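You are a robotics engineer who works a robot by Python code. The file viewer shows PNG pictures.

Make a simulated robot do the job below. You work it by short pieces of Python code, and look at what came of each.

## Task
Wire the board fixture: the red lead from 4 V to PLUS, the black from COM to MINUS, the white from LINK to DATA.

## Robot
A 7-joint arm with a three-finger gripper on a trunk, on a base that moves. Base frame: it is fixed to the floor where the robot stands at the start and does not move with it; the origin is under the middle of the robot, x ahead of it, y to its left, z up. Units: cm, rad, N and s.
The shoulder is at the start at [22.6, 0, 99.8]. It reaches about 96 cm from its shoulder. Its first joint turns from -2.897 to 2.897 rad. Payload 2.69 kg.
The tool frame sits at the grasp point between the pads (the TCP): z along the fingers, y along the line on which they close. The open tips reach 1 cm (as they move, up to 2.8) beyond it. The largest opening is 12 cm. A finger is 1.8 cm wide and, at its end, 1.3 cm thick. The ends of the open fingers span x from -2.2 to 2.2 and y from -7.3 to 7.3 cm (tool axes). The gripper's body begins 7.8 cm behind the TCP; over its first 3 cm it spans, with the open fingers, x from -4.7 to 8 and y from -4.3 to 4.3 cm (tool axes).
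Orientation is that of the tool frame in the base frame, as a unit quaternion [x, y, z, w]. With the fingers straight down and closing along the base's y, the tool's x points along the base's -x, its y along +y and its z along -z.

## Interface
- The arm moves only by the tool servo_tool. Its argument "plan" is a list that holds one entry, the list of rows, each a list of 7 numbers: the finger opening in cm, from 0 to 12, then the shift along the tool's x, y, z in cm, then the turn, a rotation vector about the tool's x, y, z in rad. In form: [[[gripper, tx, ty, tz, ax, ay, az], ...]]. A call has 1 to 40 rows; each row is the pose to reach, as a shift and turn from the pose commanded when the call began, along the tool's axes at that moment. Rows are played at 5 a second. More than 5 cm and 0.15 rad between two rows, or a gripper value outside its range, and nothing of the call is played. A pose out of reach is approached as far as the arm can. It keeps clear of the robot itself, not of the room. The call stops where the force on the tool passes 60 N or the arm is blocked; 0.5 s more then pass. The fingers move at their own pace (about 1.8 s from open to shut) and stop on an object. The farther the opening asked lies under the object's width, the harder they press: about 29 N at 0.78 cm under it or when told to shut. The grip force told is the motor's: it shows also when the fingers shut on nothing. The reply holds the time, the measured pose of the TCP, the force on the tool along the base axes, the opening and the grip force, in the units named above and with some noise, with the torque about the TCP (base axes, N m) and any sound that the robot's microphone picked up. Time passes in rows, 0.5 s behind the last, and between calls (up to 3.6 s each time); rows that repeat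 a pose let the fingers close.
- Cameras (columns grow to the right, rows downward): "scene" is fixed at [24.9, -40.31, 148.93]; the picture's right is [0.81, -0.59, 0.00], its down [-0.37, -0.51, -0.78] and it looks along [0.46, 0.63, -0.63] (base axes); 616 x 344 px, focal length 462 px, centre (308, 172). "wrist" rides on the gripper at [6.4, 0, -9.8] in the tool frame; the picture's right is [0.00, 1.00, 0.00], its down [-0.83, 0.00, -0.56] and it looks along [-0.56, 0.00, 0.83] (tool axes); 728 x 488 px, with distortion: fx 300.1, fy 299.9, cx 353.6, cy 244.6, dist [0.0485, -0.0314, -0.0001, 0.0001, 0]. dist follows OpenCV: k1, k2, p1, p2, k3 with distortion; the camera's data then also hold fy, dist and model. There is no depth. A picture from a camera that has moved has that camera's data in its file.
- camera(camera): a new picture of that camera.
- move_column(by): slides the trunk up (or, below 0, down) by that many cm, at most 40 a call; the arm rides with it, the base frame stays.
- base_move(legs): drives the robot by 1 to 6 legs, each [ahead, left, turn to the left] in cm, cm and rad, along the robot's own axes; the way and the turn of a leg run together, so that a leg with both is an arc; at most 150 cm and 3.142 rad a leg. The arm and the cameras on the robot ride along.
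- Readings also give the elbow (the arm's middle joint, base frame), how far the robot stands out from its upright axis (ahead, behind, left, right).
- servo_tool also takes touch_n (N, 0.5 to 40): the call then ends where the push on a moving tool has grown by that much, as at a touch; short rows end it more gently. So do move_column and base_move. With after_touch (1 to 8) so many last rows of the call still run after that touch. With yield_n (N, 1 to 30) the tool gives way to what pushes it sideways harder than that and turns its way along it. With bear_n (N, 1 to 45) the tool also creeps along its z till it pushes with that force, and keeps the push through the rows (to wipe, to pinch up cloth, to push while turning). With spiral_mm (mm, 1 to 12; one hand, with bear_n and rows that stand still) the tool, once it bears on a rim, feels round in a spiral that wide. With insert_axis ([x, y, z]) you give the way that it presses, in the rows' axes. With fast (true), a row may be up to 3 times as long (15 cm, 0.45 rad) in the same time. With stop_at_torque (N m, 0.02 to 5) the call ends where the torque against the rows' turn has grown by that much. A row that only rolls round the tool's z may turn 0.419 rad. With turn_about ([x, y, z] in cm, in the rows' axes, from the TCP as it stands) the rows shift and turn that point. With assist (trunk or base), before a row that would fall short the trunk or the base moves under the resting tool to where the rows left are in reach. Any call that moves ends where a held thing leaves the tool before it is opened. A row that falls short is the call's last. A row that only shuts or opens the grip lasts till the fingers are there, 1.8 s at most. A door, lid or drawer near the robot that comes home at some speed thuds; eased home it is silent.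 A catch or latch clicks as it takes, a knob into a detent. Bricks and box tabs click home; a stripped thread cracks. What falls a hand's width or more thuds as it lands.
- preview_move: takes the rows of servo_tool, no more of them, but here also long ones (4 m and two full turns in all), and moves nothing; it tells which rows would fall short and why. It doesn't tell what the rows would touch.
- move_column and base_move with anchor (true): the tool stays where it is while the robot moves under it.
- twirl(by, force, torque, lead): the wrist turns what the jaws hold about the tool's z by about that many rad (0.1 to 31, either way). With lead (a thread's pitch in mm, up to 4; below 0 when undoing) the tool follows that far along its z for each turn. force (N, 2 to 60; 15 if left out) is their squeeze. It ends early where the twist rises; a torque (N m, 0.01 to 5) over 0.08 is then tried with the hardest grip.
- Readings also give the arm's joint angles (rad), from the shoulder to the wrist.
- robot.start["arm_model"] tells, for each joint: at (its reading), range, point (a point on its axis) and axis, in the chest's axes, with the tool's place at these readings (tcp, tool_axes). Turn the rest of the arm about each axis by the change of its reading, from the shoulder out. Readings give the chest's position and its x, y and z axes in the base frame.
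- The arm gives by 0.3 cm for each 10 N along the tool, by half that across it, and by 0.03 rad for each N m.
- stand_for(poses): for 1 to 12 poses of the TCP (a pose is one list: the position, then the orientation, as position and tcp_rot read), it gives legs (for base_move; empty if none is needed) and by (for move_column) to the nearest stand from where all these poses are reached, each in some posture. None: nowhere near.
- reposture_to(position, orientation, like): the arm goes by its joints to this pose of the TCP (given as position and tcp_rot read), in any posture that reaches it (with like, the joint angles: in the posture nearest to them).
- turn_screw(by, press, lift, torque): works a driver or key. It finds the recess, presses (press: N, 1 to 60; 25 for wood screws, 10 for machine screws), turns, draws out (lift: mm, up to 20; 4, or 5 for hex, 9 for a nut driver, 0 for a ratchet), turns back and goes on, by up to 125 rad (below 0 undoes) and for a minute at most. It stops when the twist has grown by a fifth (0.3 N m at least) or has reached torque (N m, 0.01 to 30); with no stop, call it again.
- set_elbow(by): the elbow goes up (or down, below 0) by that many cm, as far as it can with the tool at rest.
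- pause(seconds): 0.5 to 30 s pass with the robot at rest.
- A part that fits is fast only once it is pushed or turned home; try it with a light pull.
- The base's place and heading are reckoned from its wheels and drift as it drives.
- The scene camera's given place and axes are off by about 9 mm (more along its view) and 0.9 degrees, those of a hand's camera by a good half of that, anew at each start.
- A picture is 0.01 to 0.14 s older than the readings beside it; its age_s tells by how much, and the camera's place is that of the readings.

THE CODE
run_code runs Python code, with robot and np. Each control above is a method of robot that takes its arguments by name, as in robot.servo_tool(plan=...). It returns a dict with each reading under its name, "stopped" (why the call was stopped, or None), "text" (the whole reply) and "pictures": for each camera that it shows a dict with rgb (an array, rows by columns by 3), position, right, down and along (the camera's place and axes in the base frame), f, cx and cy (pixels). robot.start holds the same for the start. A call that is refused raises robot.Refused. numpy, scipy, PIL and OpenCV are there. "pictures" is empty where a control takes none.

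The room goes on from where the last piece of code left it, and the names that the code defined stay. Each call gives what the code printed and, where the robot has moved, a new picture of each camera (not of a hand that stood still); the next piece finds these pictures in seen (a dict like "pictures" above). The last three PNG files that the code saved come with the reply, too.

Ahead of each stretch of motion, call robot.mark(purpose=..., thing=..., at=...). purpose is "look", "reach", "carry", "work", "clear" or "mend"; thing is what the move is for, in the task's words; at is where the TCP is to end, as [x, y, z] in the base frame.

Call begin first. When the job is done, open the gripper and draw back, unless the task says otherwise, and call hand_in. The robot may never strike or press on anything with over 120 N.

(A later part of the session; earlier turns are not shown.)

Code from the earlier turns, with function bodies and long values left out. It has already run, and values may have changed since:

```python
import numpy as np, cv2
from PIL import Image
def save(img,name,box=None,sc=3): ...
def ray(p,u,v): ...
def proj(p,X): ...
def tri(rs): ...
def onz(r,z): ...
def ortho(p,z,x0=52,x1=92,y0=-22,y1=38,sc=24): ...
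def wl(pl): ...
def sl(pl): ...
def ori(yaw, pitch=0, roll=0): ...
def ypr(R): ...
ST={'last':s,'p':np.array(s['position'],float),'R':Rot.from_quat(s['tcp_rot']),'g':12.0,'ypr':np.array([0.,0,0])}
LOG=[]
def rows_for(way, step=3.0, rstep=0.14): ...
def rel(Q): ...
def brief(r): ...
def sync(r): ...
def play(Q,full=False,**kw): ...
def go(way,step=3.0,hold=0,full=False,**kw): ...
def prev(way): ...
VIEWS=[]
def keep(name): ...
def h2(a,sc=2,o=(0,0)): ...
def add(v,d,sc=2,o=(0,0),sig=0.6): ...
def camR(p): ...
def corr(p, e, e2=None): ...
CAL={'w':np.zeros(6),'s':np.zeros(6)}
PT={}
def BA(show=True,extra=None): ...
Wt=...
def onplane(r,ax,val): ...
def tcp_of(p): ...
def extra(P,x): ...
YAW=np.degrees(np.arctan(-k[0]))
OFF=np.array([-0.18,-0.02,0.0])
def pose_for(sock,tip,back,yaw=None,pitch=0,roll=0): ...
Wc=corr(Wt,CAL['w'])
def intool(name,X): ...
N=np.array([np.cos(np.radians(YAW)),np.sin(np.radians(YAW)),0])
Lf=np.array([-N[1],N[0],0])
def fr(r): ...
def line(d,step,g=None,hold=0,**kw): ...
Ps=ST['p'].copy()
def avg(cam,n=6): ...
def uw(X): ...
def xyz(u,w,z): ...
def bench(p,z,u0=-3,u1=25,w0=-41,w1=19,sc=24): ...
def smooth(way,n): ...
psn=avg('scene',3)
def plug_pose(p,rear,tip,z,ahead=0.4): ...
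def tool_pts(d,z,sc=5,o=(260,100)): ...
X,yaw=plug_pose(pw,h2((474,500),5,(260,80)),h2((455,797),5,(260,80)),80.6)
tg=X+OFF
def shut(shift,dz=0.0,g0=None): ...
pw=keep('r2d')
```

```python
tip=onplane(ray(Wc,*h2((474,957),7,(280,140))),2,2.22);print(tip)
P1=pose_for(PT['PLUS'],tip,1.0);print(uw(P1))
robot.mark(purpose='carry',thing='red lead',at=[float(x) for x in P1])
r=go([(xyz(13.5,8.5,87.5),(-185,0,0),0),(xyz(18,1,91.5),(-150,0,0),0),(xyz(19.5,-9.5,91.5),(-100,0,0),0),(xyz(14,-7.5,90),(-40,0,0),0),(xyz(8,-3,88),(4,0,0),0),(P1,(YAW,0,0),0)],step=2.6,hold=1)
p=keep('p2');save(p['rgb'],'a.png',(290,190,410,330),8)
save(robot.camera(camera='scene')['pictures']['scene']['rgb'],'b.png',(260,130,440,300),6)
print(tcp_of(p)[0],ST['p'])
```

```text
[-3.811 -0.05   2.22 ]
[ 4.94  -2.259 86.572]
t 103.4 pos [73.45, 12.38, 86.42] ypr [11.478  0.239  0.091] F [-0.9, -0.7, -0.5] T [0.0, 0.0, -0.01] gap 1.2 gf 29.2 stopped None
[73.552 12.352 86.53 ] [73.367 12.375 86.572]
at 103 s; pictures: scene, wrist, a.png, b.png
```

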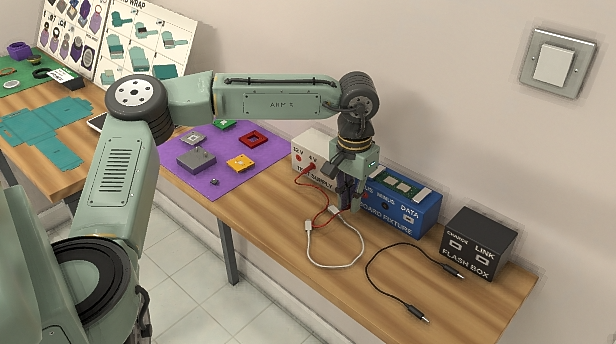

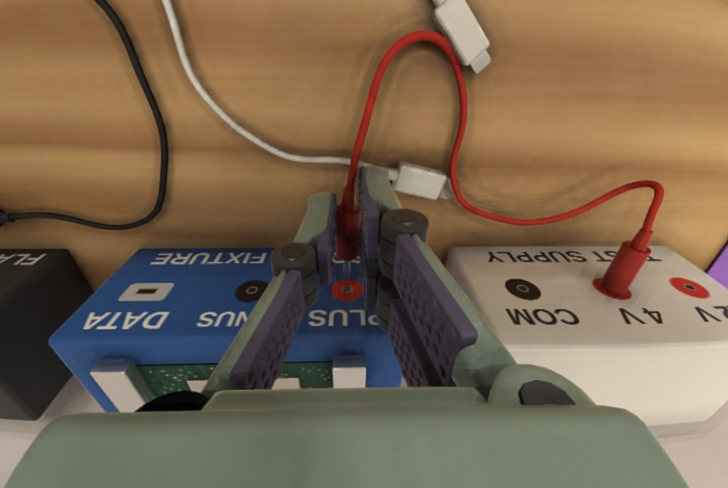

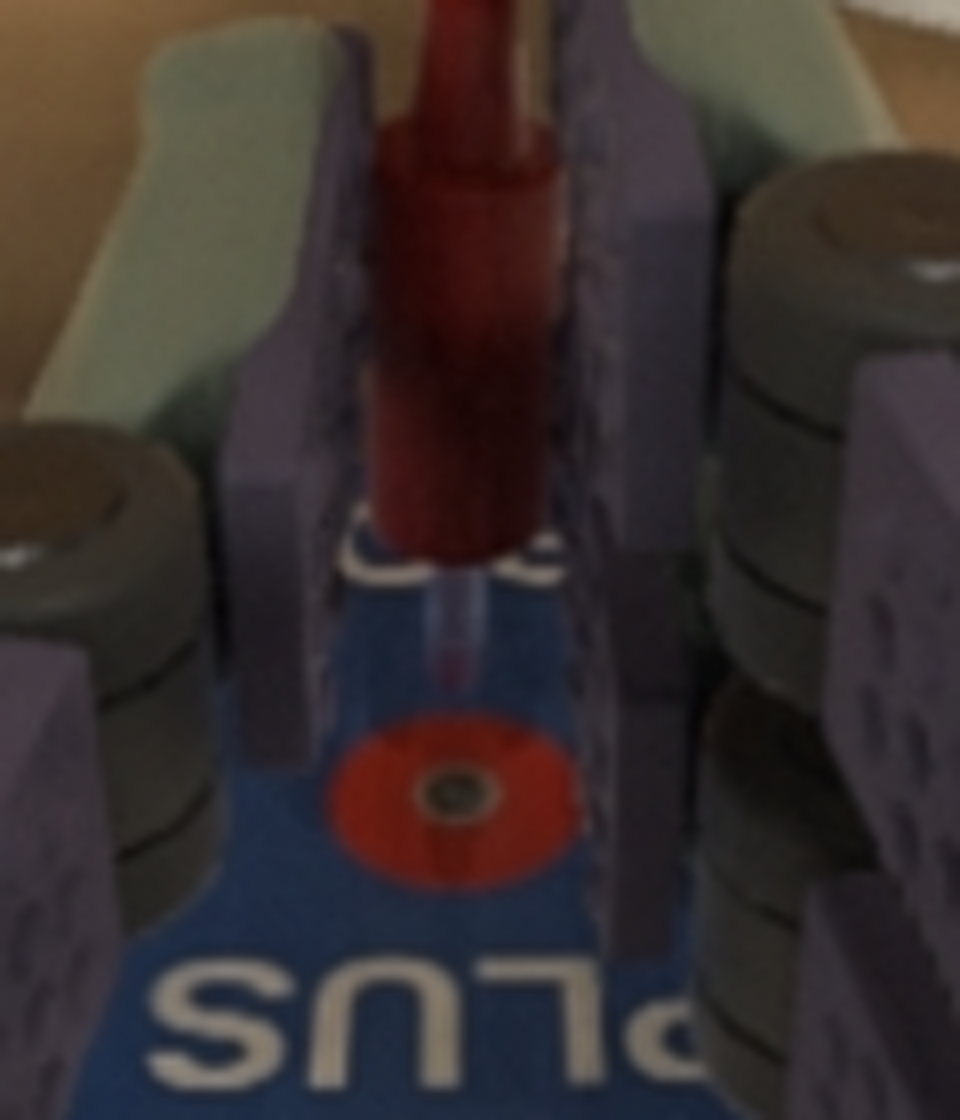

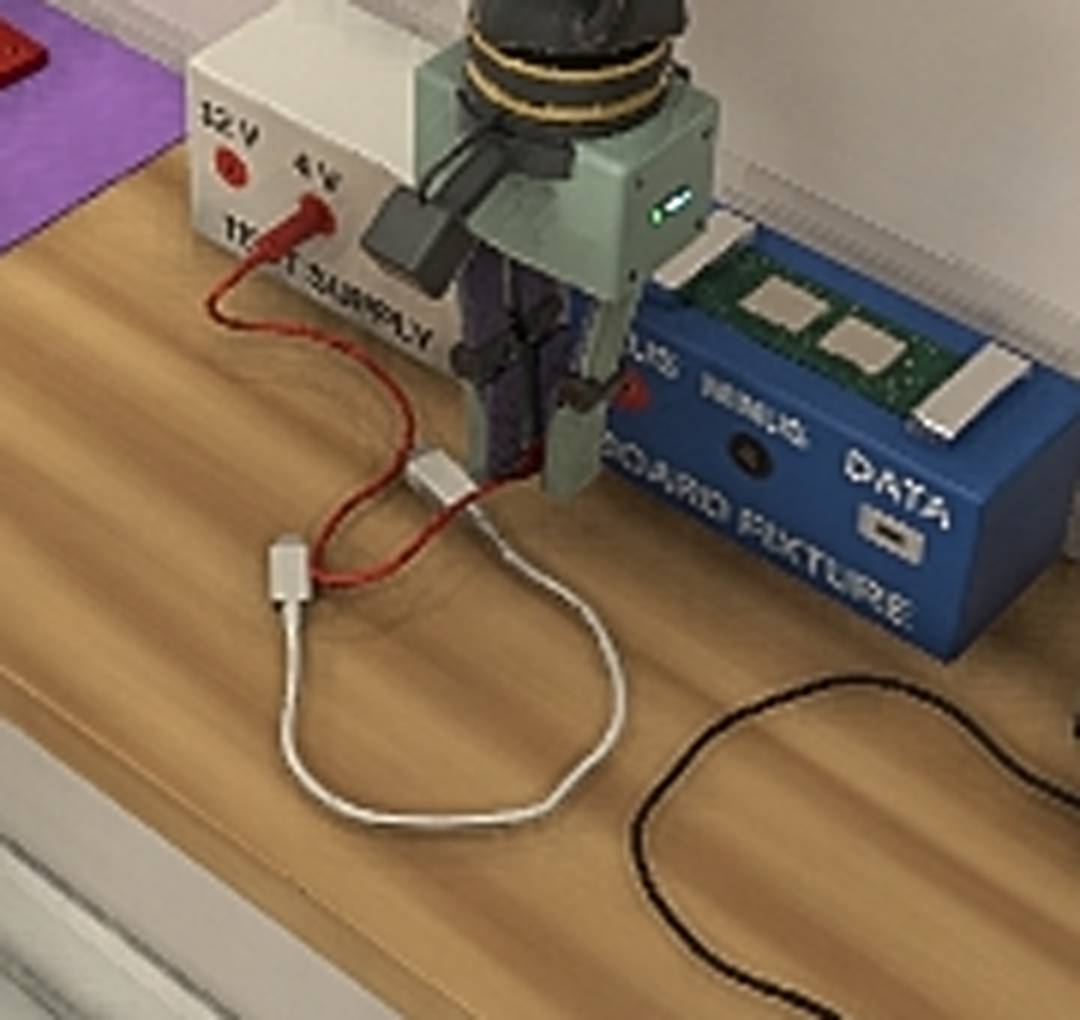

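```python
add('p2',{'PLUS':(457,794)},8,(290,190),0.3)
add('p2',{'MINUS':(252,291),'DATA':(147,292),'COM':(523,289),'12V':(690,287)},1,sig=0.7)
C=BA(show=False,extra=extra);Wc=corr(Wt,CAL['w'])
print(uw(PT['PLUS']),intool('p2',PT['PLUS']),'first time',intool('p1',PT['4V']))
print(onplane(ray(Wc,*h2((455,692),8,(290,190))),2,2.22))
```

```text
wrist [ 0.122  0.134 -0.862] [0.326 0.63  0.535] +- [0.034 0.041 0.055] [0.088 0.085 0.111]
scene [ 0.58  -0.865  0.092] [ 0.214 -0.363  0.521]
rms 0.5395945540529838 [(('scene', 'wB tip'), np.float64(1.4)), (('c2', 'supTR'), np.float64(1.4)), (('c2', 'flBL'), np.float64(1.3)), (('p1', 'supTR'), np.float64(1.3)), (('in2', 'fixTR'), np.float64(1.2))]
[-0.047 -2.421 84.333] [-4.803 -0.097  2.218] first time [-5.018 -0.08   2.228]
[-3.854 -0.108  2.22 ]
at 103 s; pictures: none, as the robot has not moved
```

```python
def press(dist,corr_=(0,0),touch=16,name='i'):
    global Ps
    Ps=ST['p'].copy();base=fr(ST['last'])
    c=corr_[0]*Lf+np.array([0,0,corr_[1]])
    n=int(np.ceil(dist/0.2))
    Q=np.array([np.r_[Ps+c*min(1,(i+1)/2)+N*dist*(i+1)/n,ST['ypr'],0] for i in range(n)]);Q=np.vstack([Q,Q[-1]])
    r=play(Q,touch_n=touch)
    print('advance',(np.array(r['position'])-Ps)@N,'F',fr(r),'base',base)
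    p=keep(name);save(p['rgb'],'a.png',(290,190,410,330),8);return r
robot.mark(purpose='work',thing='red lead',at=[float(x) for x in ST['p']+2.4*N])
r=press(2.95,(0.02,0.0),17,'i6')
```

```text
t: 105.7
position: [74.37, 12.62, 86.43]
tcp_rot: [-0.099, 0.995, 0.0, -0.006]
force: [-4.2, -0.8, -0.9]
ft_torque: [-0.02, 0.13, -0.01]
finger_gap: 1.2
gripper_force: 29.2
joint angles: [-1.073, 1.85, 1.583, 1.635, -1.855, -1.548, -0.756]
elbow: [42.09, 28.97, 110.03]
joints allow a turn about the tool's z of: [3.665, -2.269]
trunk travel left (down, up): [-57.9, 3.4]
robot x, y, heading: [-0.14, -0.3, -0.0]
stands out: [79.6, 30.6, 36.1, 30.6]
chest position: [12.51, 0.07, 100.18]
chest axes: [[1.0, 0.0, 0.0002], [0.0, 1.0, 0.0], [-0.0002, 0.0, 1.0]]
stopped in row 9: the force on the tool changed by as much as was asked; the commanded pose now lies on the row's line, as far along as the tool got
advance 1.0312151158159015 F [-4.275  0.039 -0.9  ] base [-1.02 -0.51 -0.5 ]
at 106 s; pictures: scene, wrist, a.png
```

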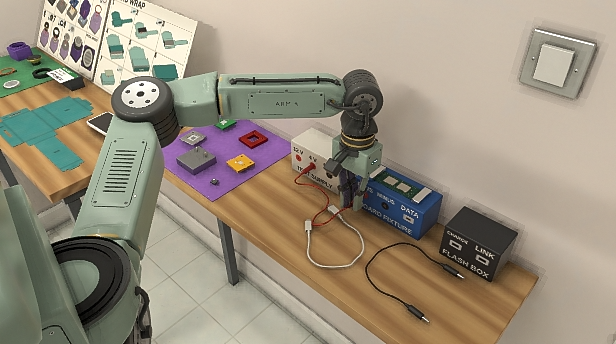

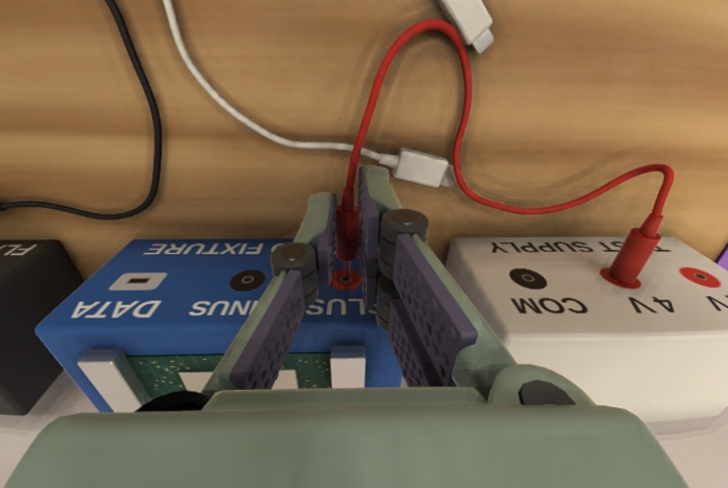

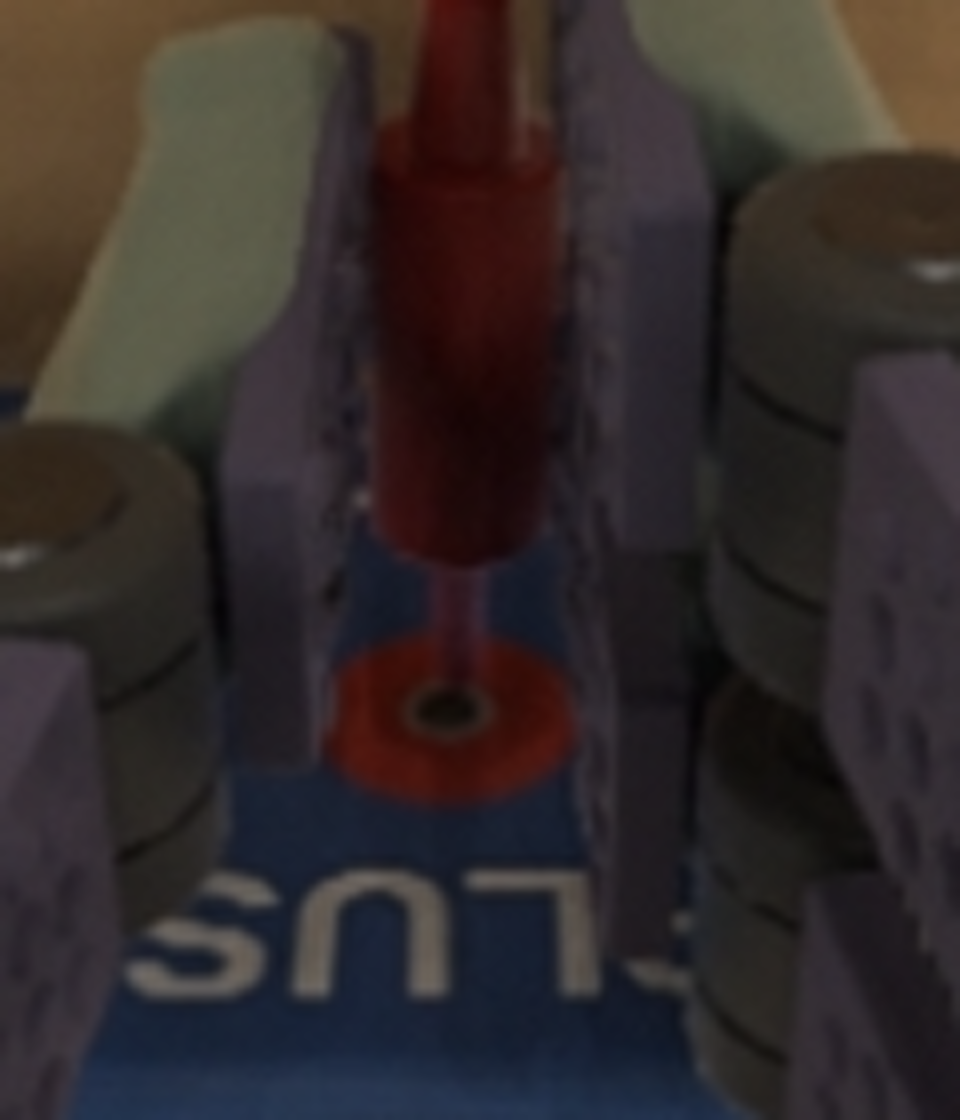

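```python
print(ST['p'],tcp_of(VIEWS[-1]['p'])[0])
Ps=ST['p'].copy();a=np.array([YAW,0,0]);c=-0.07*Lf+np.array([0,0,0.33])
Q=[np.r_[Ps-0.3*N+0.3*c,a,0],np.r_[Ps-0.3*N+c,a,0],np.r_[Ps-0.3*N+c,a,0]]
play(np.array(Q))
p=keep('i7');save(p['rgb'],'a.png',(290,190,410,330),8);print(ST['p'],tcp_of(p)[0])
```

```text
[74.37 12.62 86.43] [74.413 12.646 86.394]
t 106.4 pos [74.21, 12.53, 86.72] ypr [11.366  0.776 -0.308] F [0.6, 0.6, -0.7] T [0.0, -0.02, 0.0] gap 1.2 gf 29.0 stopped None
[74.09  12.493 86.76 ] [74.271 12.467 86.709]
at 106 s; pictures: scene, wrist, a.png
```

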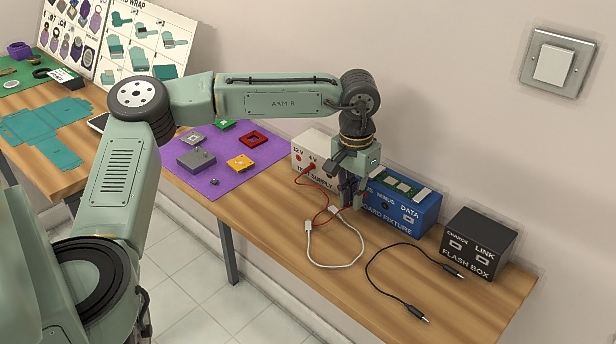

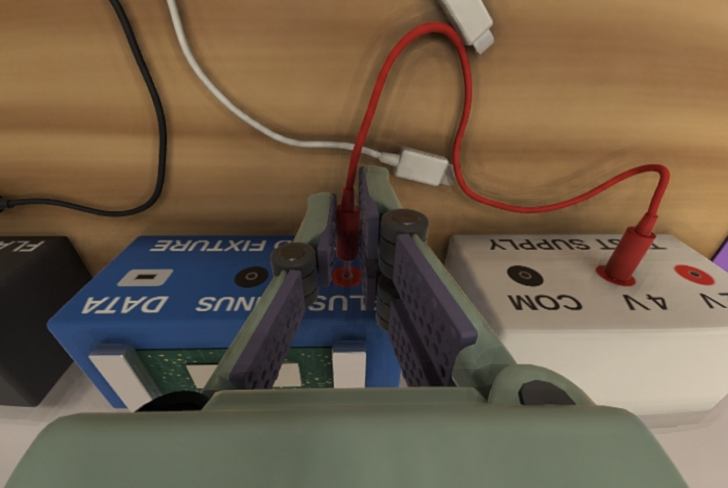

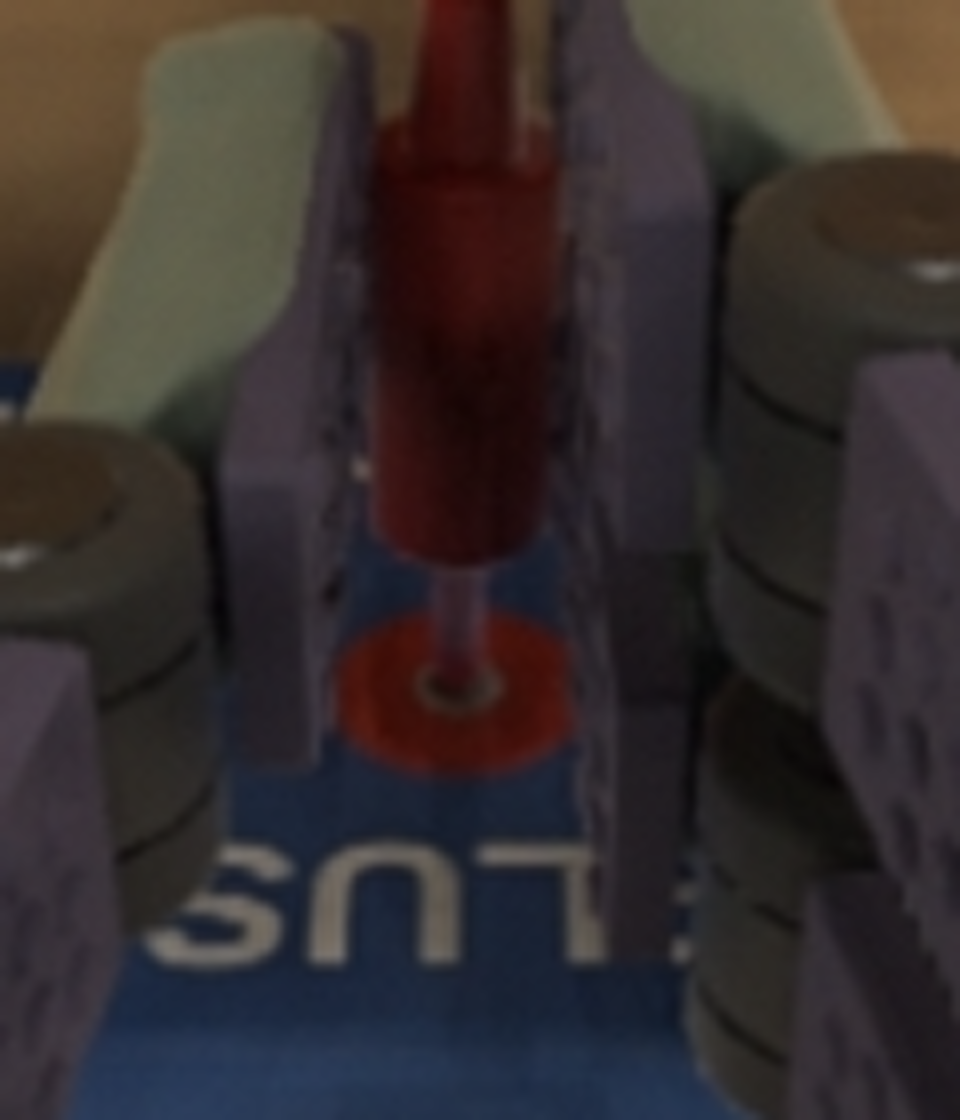

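```python
ST['ypr']=np.array([YAW,0.7,-0.1]);ST['R']=ori(*ST['ypr'])
def play(Q,full=False,**kw):
    q0=np.r_[ST['p'],ST['ypr'],ST['g']]
    r=robot.servo_tool(plan=[rel(Q)],**kw)
    ST['last']=r;LOG.append(r);q=Q[-1].copy()
    if r['stopped']:
        K=np.vstack([q0,Q]);t=np.linspace(0,len(K)-1,50*len(K));D=np.array([np.interp(t,np.arange(len(K)),K[:,j]) for j in range(7)]).T
        q[:6]=D[np.argmin(np.linalg.norm(D[:,:3]-np.array(r['position']),axis=1)),:6]
    ST['p']=q[:3].copy();ST['ypr']=q[3:6].copy();ST['R']=ori(*q[3:6]);ST['g']=q[6]
    if 'bear_n' in kw or 'yield_n' in kw: ST['p']=np.array(r['position'],float)
    if full or r['stopped']: print(r['text'])
    else: brief(r)
    return r
r=press(2.15,(0,0.0),19,'i8')
```

```text
t 109.0 pos [75.72, 12.68, 86.71] ypr [11.592 -0.365 -0.193] F [-15.9, -2.7, -1.0] T [-0.08, 0.37, 0.05] gap 1.2 gf 29.2 stopped None
advance 1.6355386994202052 F [-16.121   0.472  -1.   ] base [ 0.706  0.471 -0.7  ]
at 109 s; pictures: scene, wrist, a.png
```

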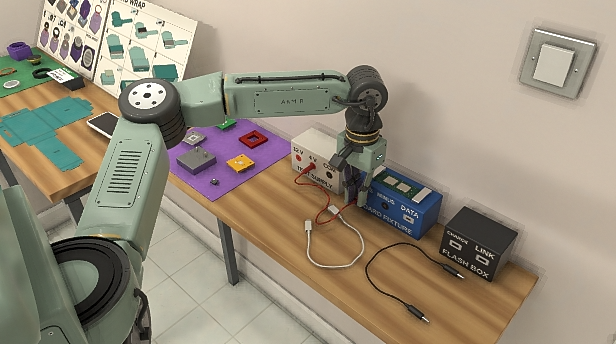

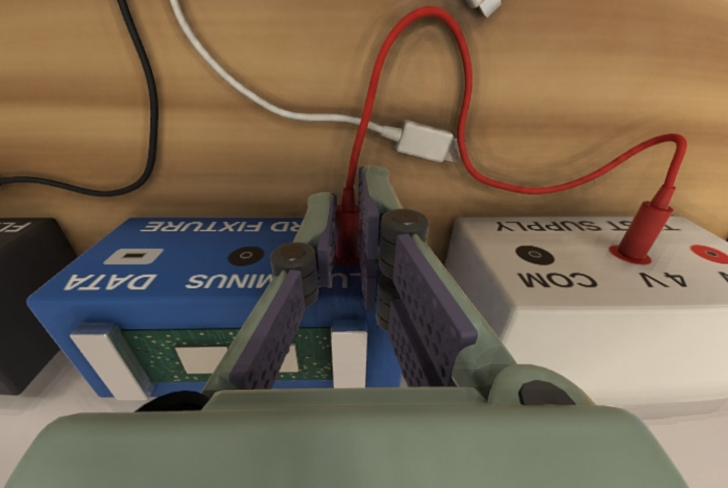

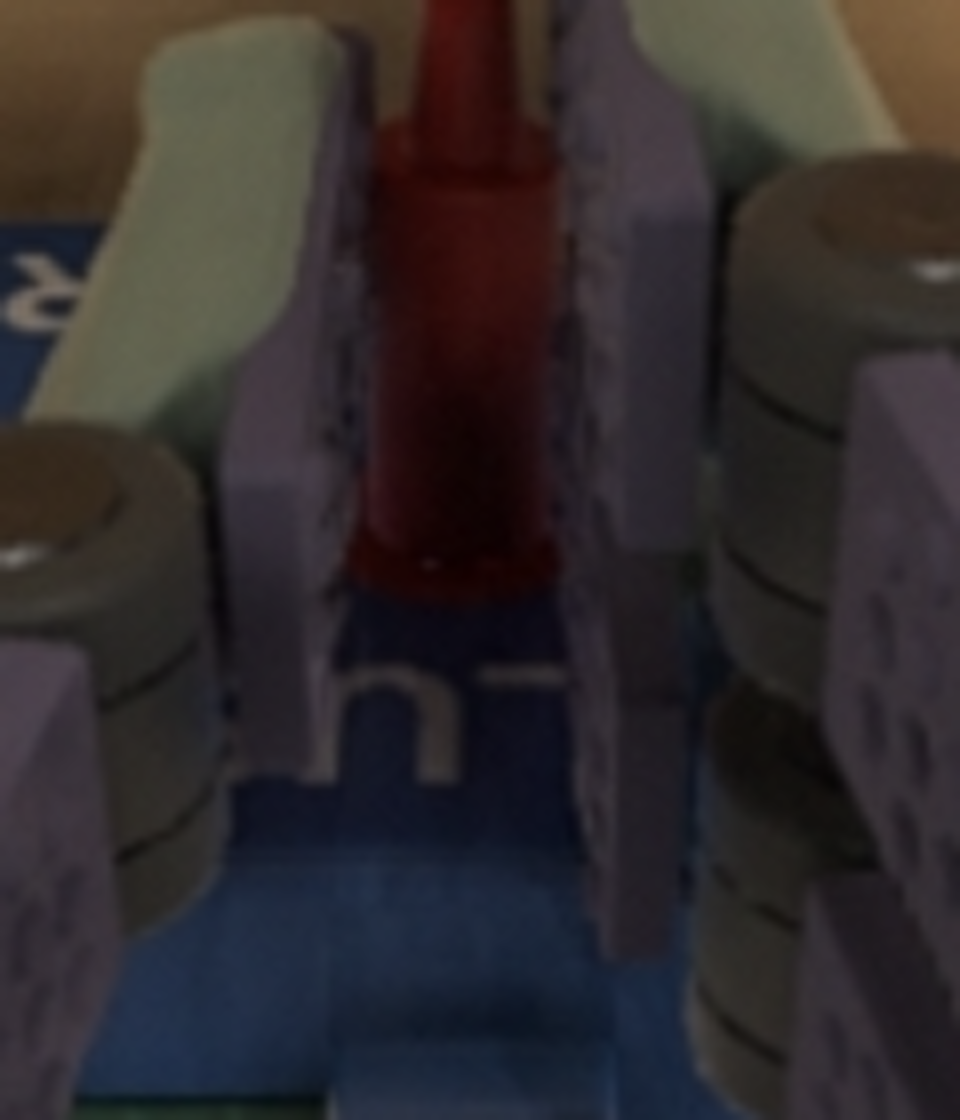

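```python
def trypull(d,name):
    r=line(-d*N,0.25,hold=2);print('F',fr(r),'advance',(np.array(r['position'])-Ps)@N)
    p=keep(name);save(p['rgb'],'a.png',(290,190,410,330),8);return r
r=trypull(0.64,'i9')
```

```text
t 110.1 pos [75.69, 12.67, 86.67] ypr [11.479  0.445 -0.16 ] F [-1.1, 0.6, -2.9] T [0.01, 0.07, 0.05] gap 1.2 gf 28.9 stopped None
F [-0.961  0.804 -2.9  ] advance 1.6041598858808737
at 110 s; pictures: scene, wrist, a.png
```

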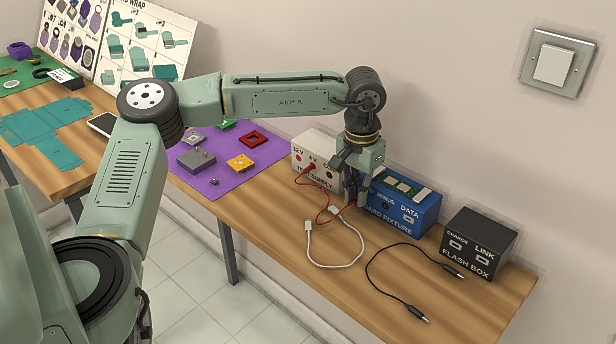

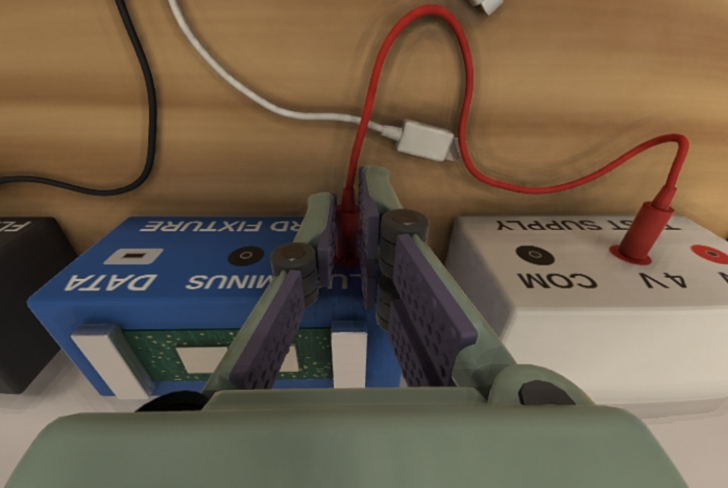

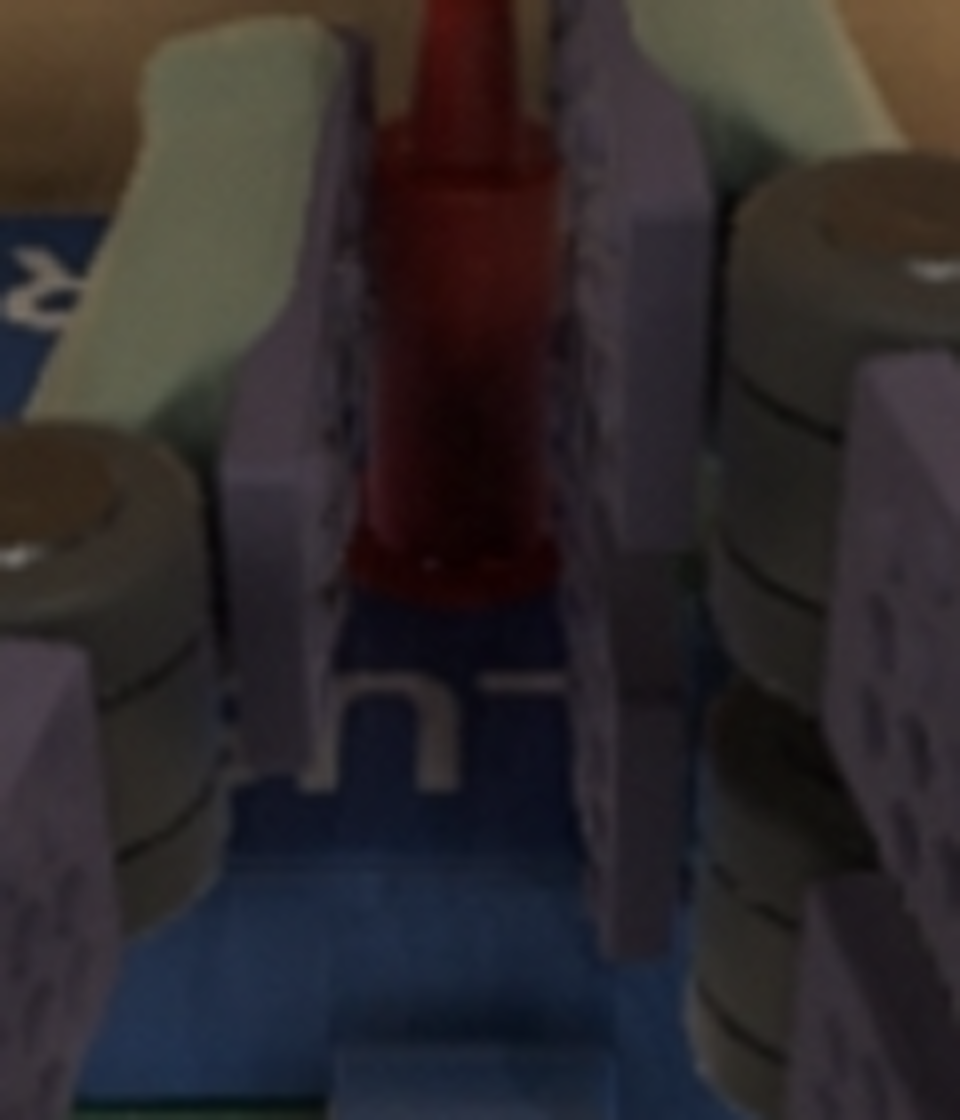

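```python
adv0=(np.array(r['position'])-Ps)@N
r=trypull(0.15,'i10')
def release(g=2.6,back=0.1):
    p0=ST['p']+back*N;a0=ST['ypr'].copy()
    play(np.array([np.r_[p0,a0,g]]*3));return p0,a0
if fr(r)[0]>1.5 and adv0-(np.array(r['position'])-Ps)@N<0.08:
    robot.mark(purpose='clear',thing='red lead',at=[float(x) for x in xyz(5,-4,91)])
    p0,a0=release()
    tg=xyz(14.6,-24.0,87)+OFF
    robot.mark(purpose='reach',thing='black lead',at=[float(tg[0]),float(tg[1]),82.85])
    r=go([(p0-0.6*N+[0,0,3],a0,2.6),(xyz(8,-10,92),(-20,0,0),2.6),(tg,(-81,0,0),2.6)],step=3,hold=1)
    pw=keep('k1');save(pw['rgb'],'b.png',(260,80,440,300),5)
    psn=avg('scene',3);save(psn['rgb'],'c.png',(270,140,450,300),7)
```

```text
t 110.8 pos [75.72, 12.75, 86.76] ypr [11.365  0.787 -0.193] F [3.4, 0.5, -2.7] T [0.01, 0.05, 0.03] gap 1.2 gf 28.7 stopped None
F [ 3.432 -0.177 -2.7  ] advance 1.6492708883675826
t 112.4 pos [75.58, 12.85, 86.7] ypr [11.365  0.787 -0.193] F [-0.5, 0.3, -0.6] T [0.0, 0.0, 0.0] gap 2.65 gf 0.0 stopped None
t 116.2 pos [67.98, -10.79, 87.15] ypr [-81.079   0.1     0.236] F [-0.2, -0.4, -0.3] T [0.0, 0.02, 0.02] gap 2.65 gf 0.0 stopped None
at 116 s; pictures: scene, wrist, a.png, b.png, c.png
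```

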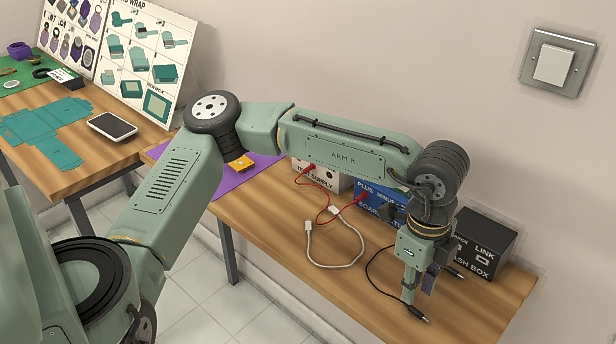

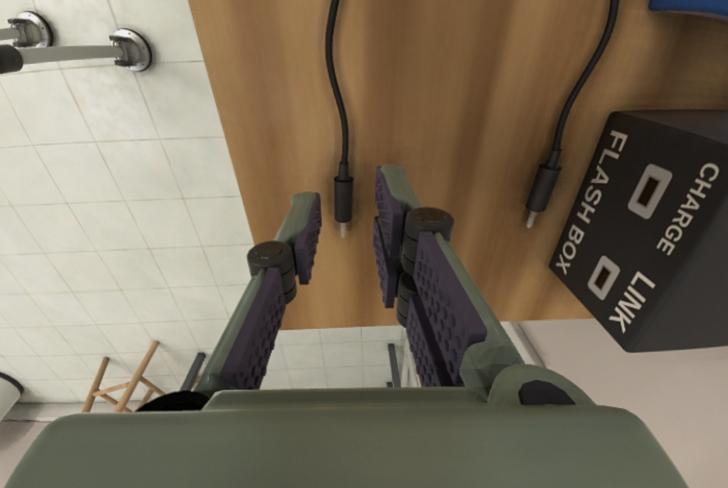

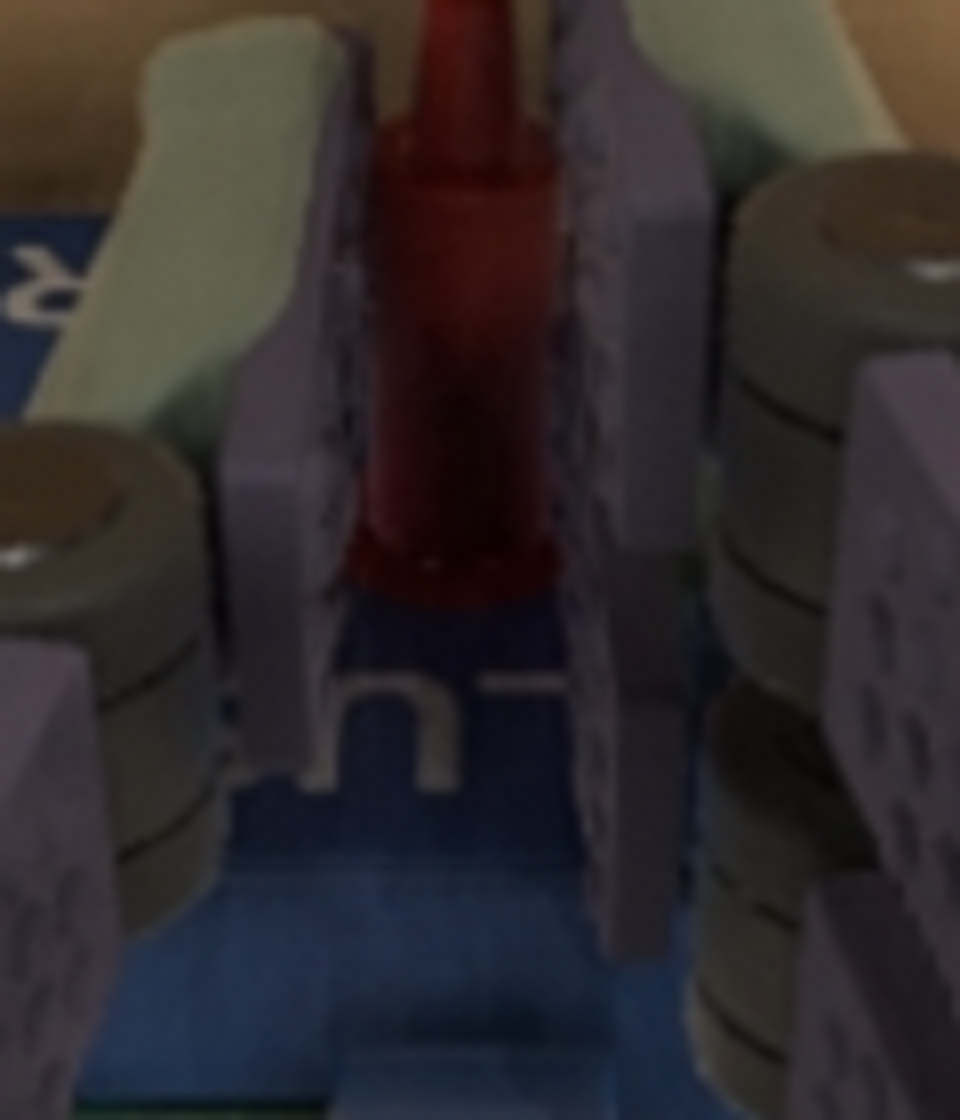

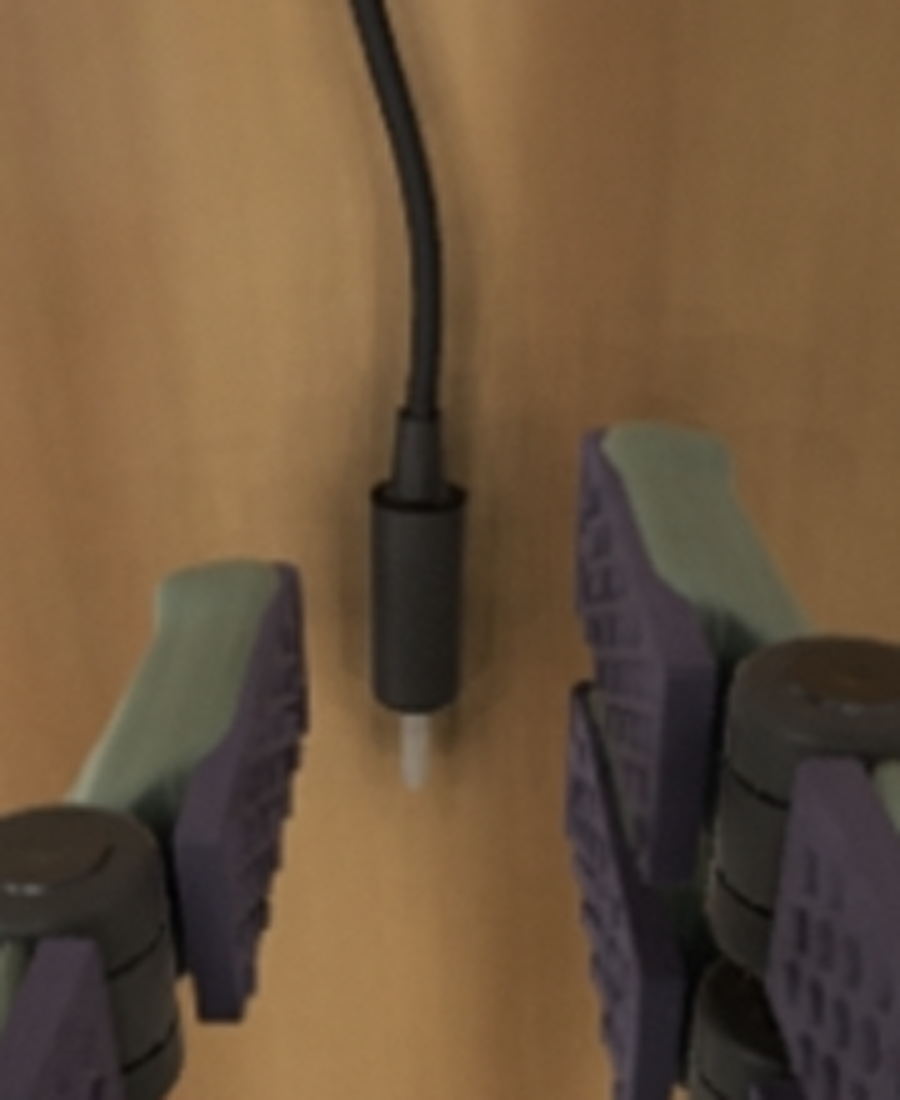

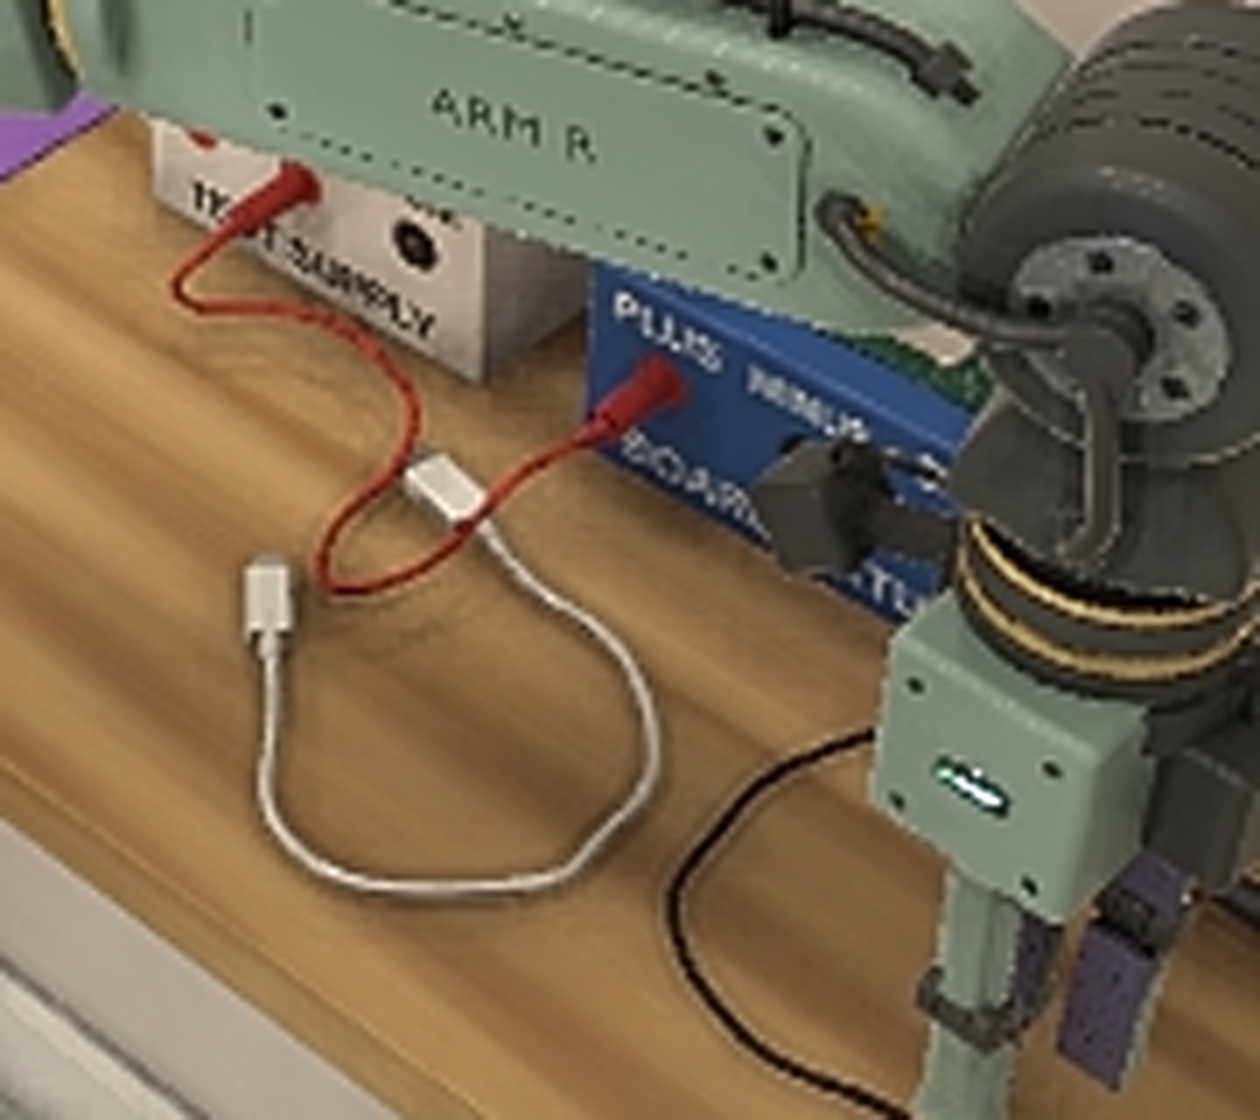

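```python
add('k1',{'CHARGE':(649,191),'LINK':(602,277),'flBL':(611,112)},1,sig=0.8)
X,yaw=plug_pose(pw,h2((419,494),5,(260,80)),h2((415,789),5,(260,80)),80.6,0.3)
print('cmd-pic',ST['p']-tcp_of(pw)[0])
tg=X+OFF;tg[2]=82.92
r=go([(tg+[0,0,1.6],(yaw,0,0),2.6),(tg,(yaw,0,0),2.6)],step=1.0,touch_n=5)
pw=keep('k2');save(pw['rgb'],'a.png',(260,100,440,320),5);print(tcp_of(pw)[0],ST['p'])
```

```text
rear [ 14.73  -23.926  80.6  ] tip [ 15.017 -28.09   80.6  ] len 4.17 yaw -82.6
cmd-pic [-0.28  -0.037 -0.203]
t 118.2 pos [68.01, -11.09, 83.09] ypr [-82.458   0.011   0.162] F [0.2, 0.0, -0.4] T [-0.01, 0.03, 0.0] gap 2.65 gf 0.2 stopped None
[ 68.065 -11.078  82.993] [ 67.877 -11.11   82.92 ]
at 118 s; pictures: scene, wrist, a.png
```

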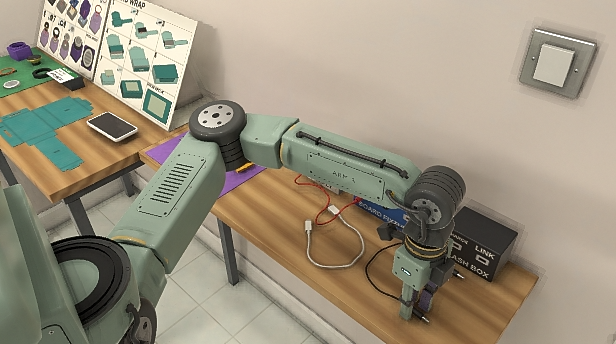

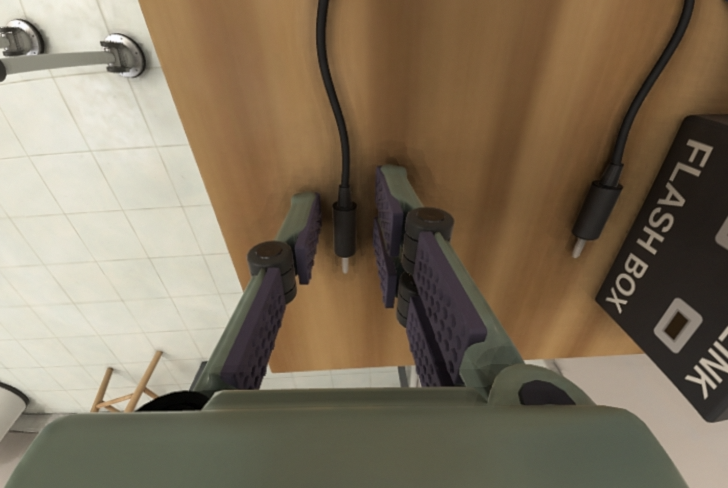

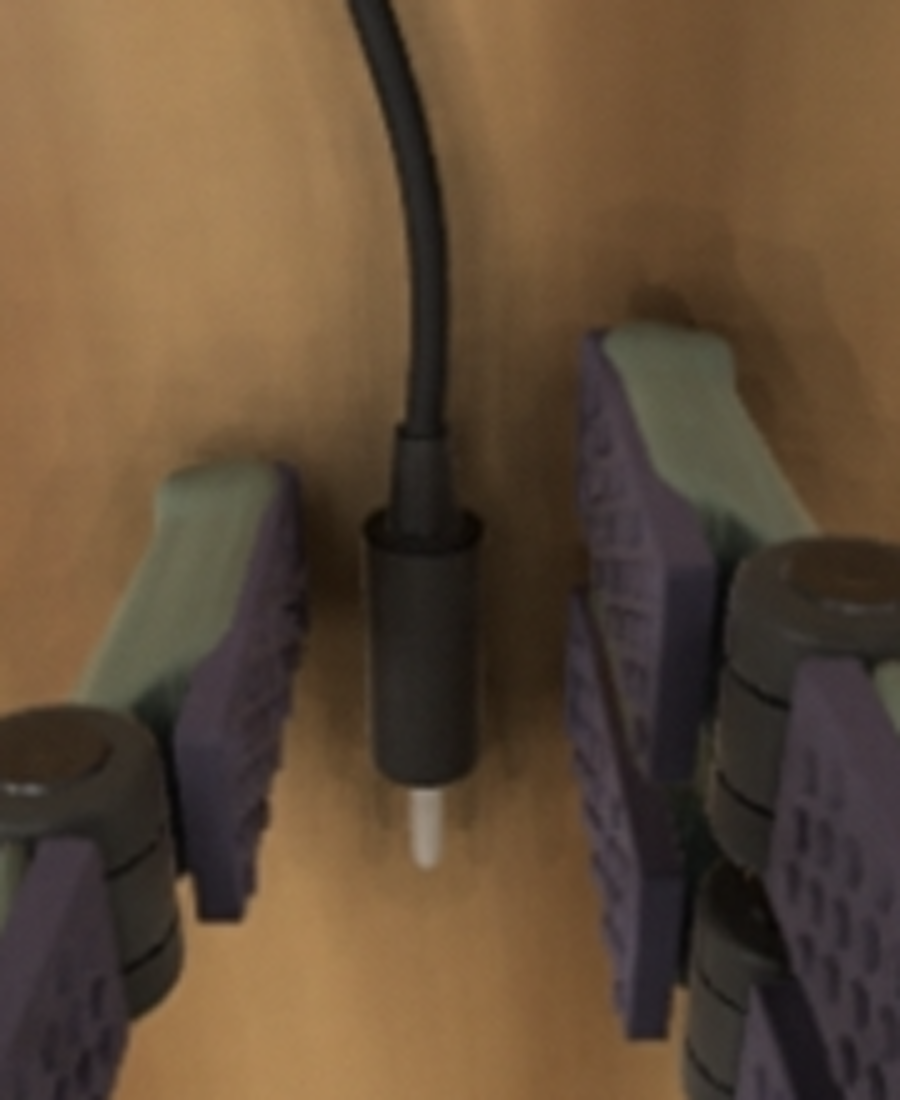

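```python
def shut(shift,dz=0.0):
    p0=ST['p']+ST['R'].apply([shift[0],shift[1],0])
    Q=np.array([np.r_[p0+[0,0,max(dz,0)+0.03],ST['ypr'],0]]+[np.r_[p0+[0,0,dz],ST['ypr'],0]]*4)
    return play(Q)
r=shut((0.1,-0.15),-0.15)
pw=keep('k3');save(pw['rgb'],'a.png',(280,140,420,300),7);print(tcp_of(pw)[0],ST['p'])
```

```text
t 119.3 pos [67.71, -11.13, 82.96] ypr [-82.458   0.097   0.237] F [1.1, 0.3, 2.5] T [-0.04, 0.01, -0.02] gap 1.21 gf 28.7 stopped None
[ 67.861 -11.041  83.031] [ 67.716 -11.03   82.77 ]
at 119 s; pictures: scene, wrist, a.png
```

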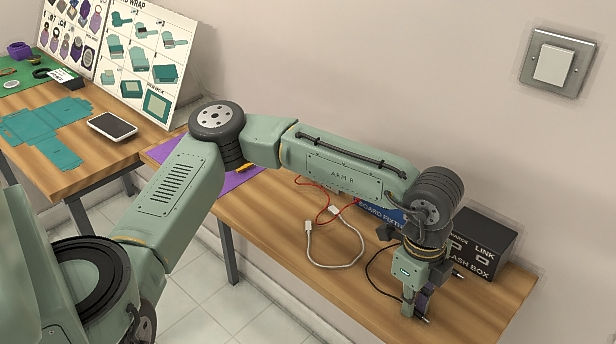

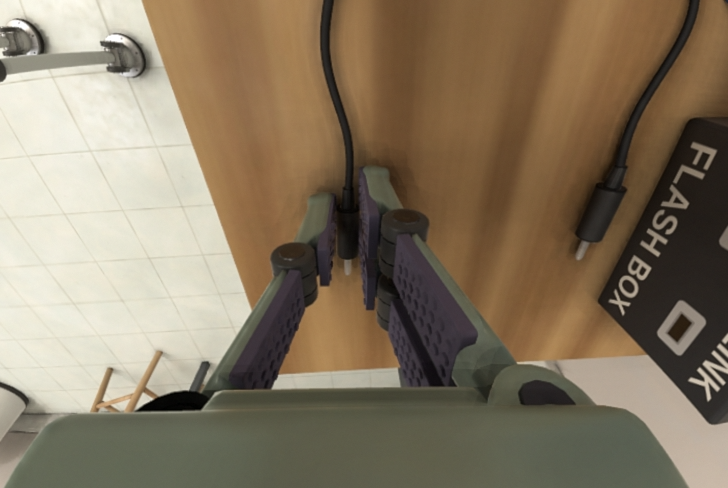

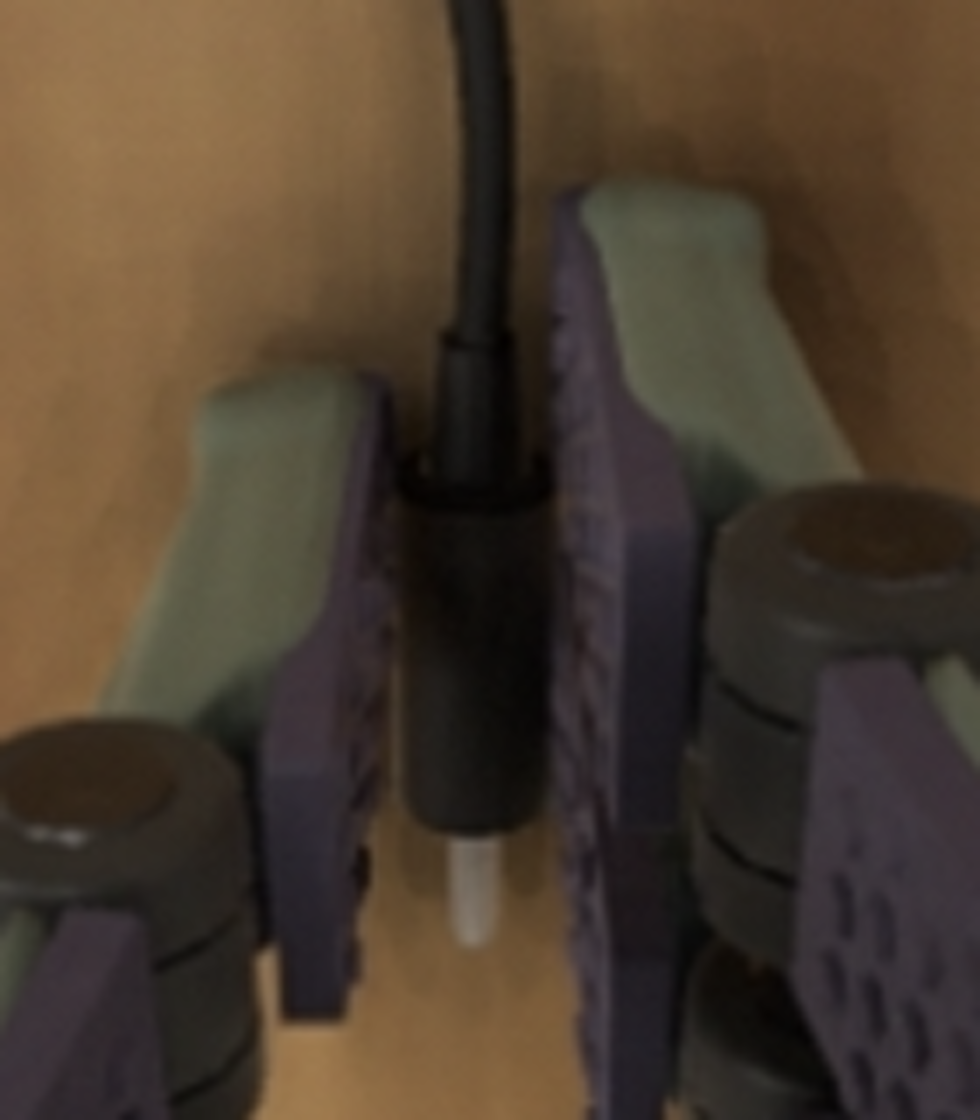

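```python
ST['p']=ST['p']+[0.05,0,0.15]   # bring my book-keeping in line with the readings
tip=onplane(ray(Wc,*h2((473,947),7,(280,140))),2,2.17);print(tip)
ZS=84.55
def sock(k): X=PT[k].copy();X[2]=ZS;return X
P1=pose_for(sock('COM'),tip,1.0);print(uw(P1))
robot.mark(purpose='carry',thing='black lead',at=[float(x) for x in P1])
r=go([(xyz(14.6,-22.5,88),(-80,0,0),0),(xyz(14,-12,97),(-55,0,0),0),(xyz(16,5.5,96),(0,0,0),0)],step=2.6)
pw=keep('k4');psn=avg('scene',1);save(psn['rgb'],'b.png',(270,130,490,330),6)
Image.fromarray(bench(corr(pw,CAL['w']),80.5)).save('a.png')
```

```text
[-3.729 -0.068  2.17 ]
[ 4.911  7.584 86.72 ]
t 123.2 pos [60.94, 17.77, 95.89] ypr [-0.001 -0.229 -0.344] F [0.1, -0.2, 0.0] T [0.02, 0.01, 0.01] gap 1.21 gf 29.3 stopped None
at 124 s; pictures: scene, wrist, b.png, a.png
```

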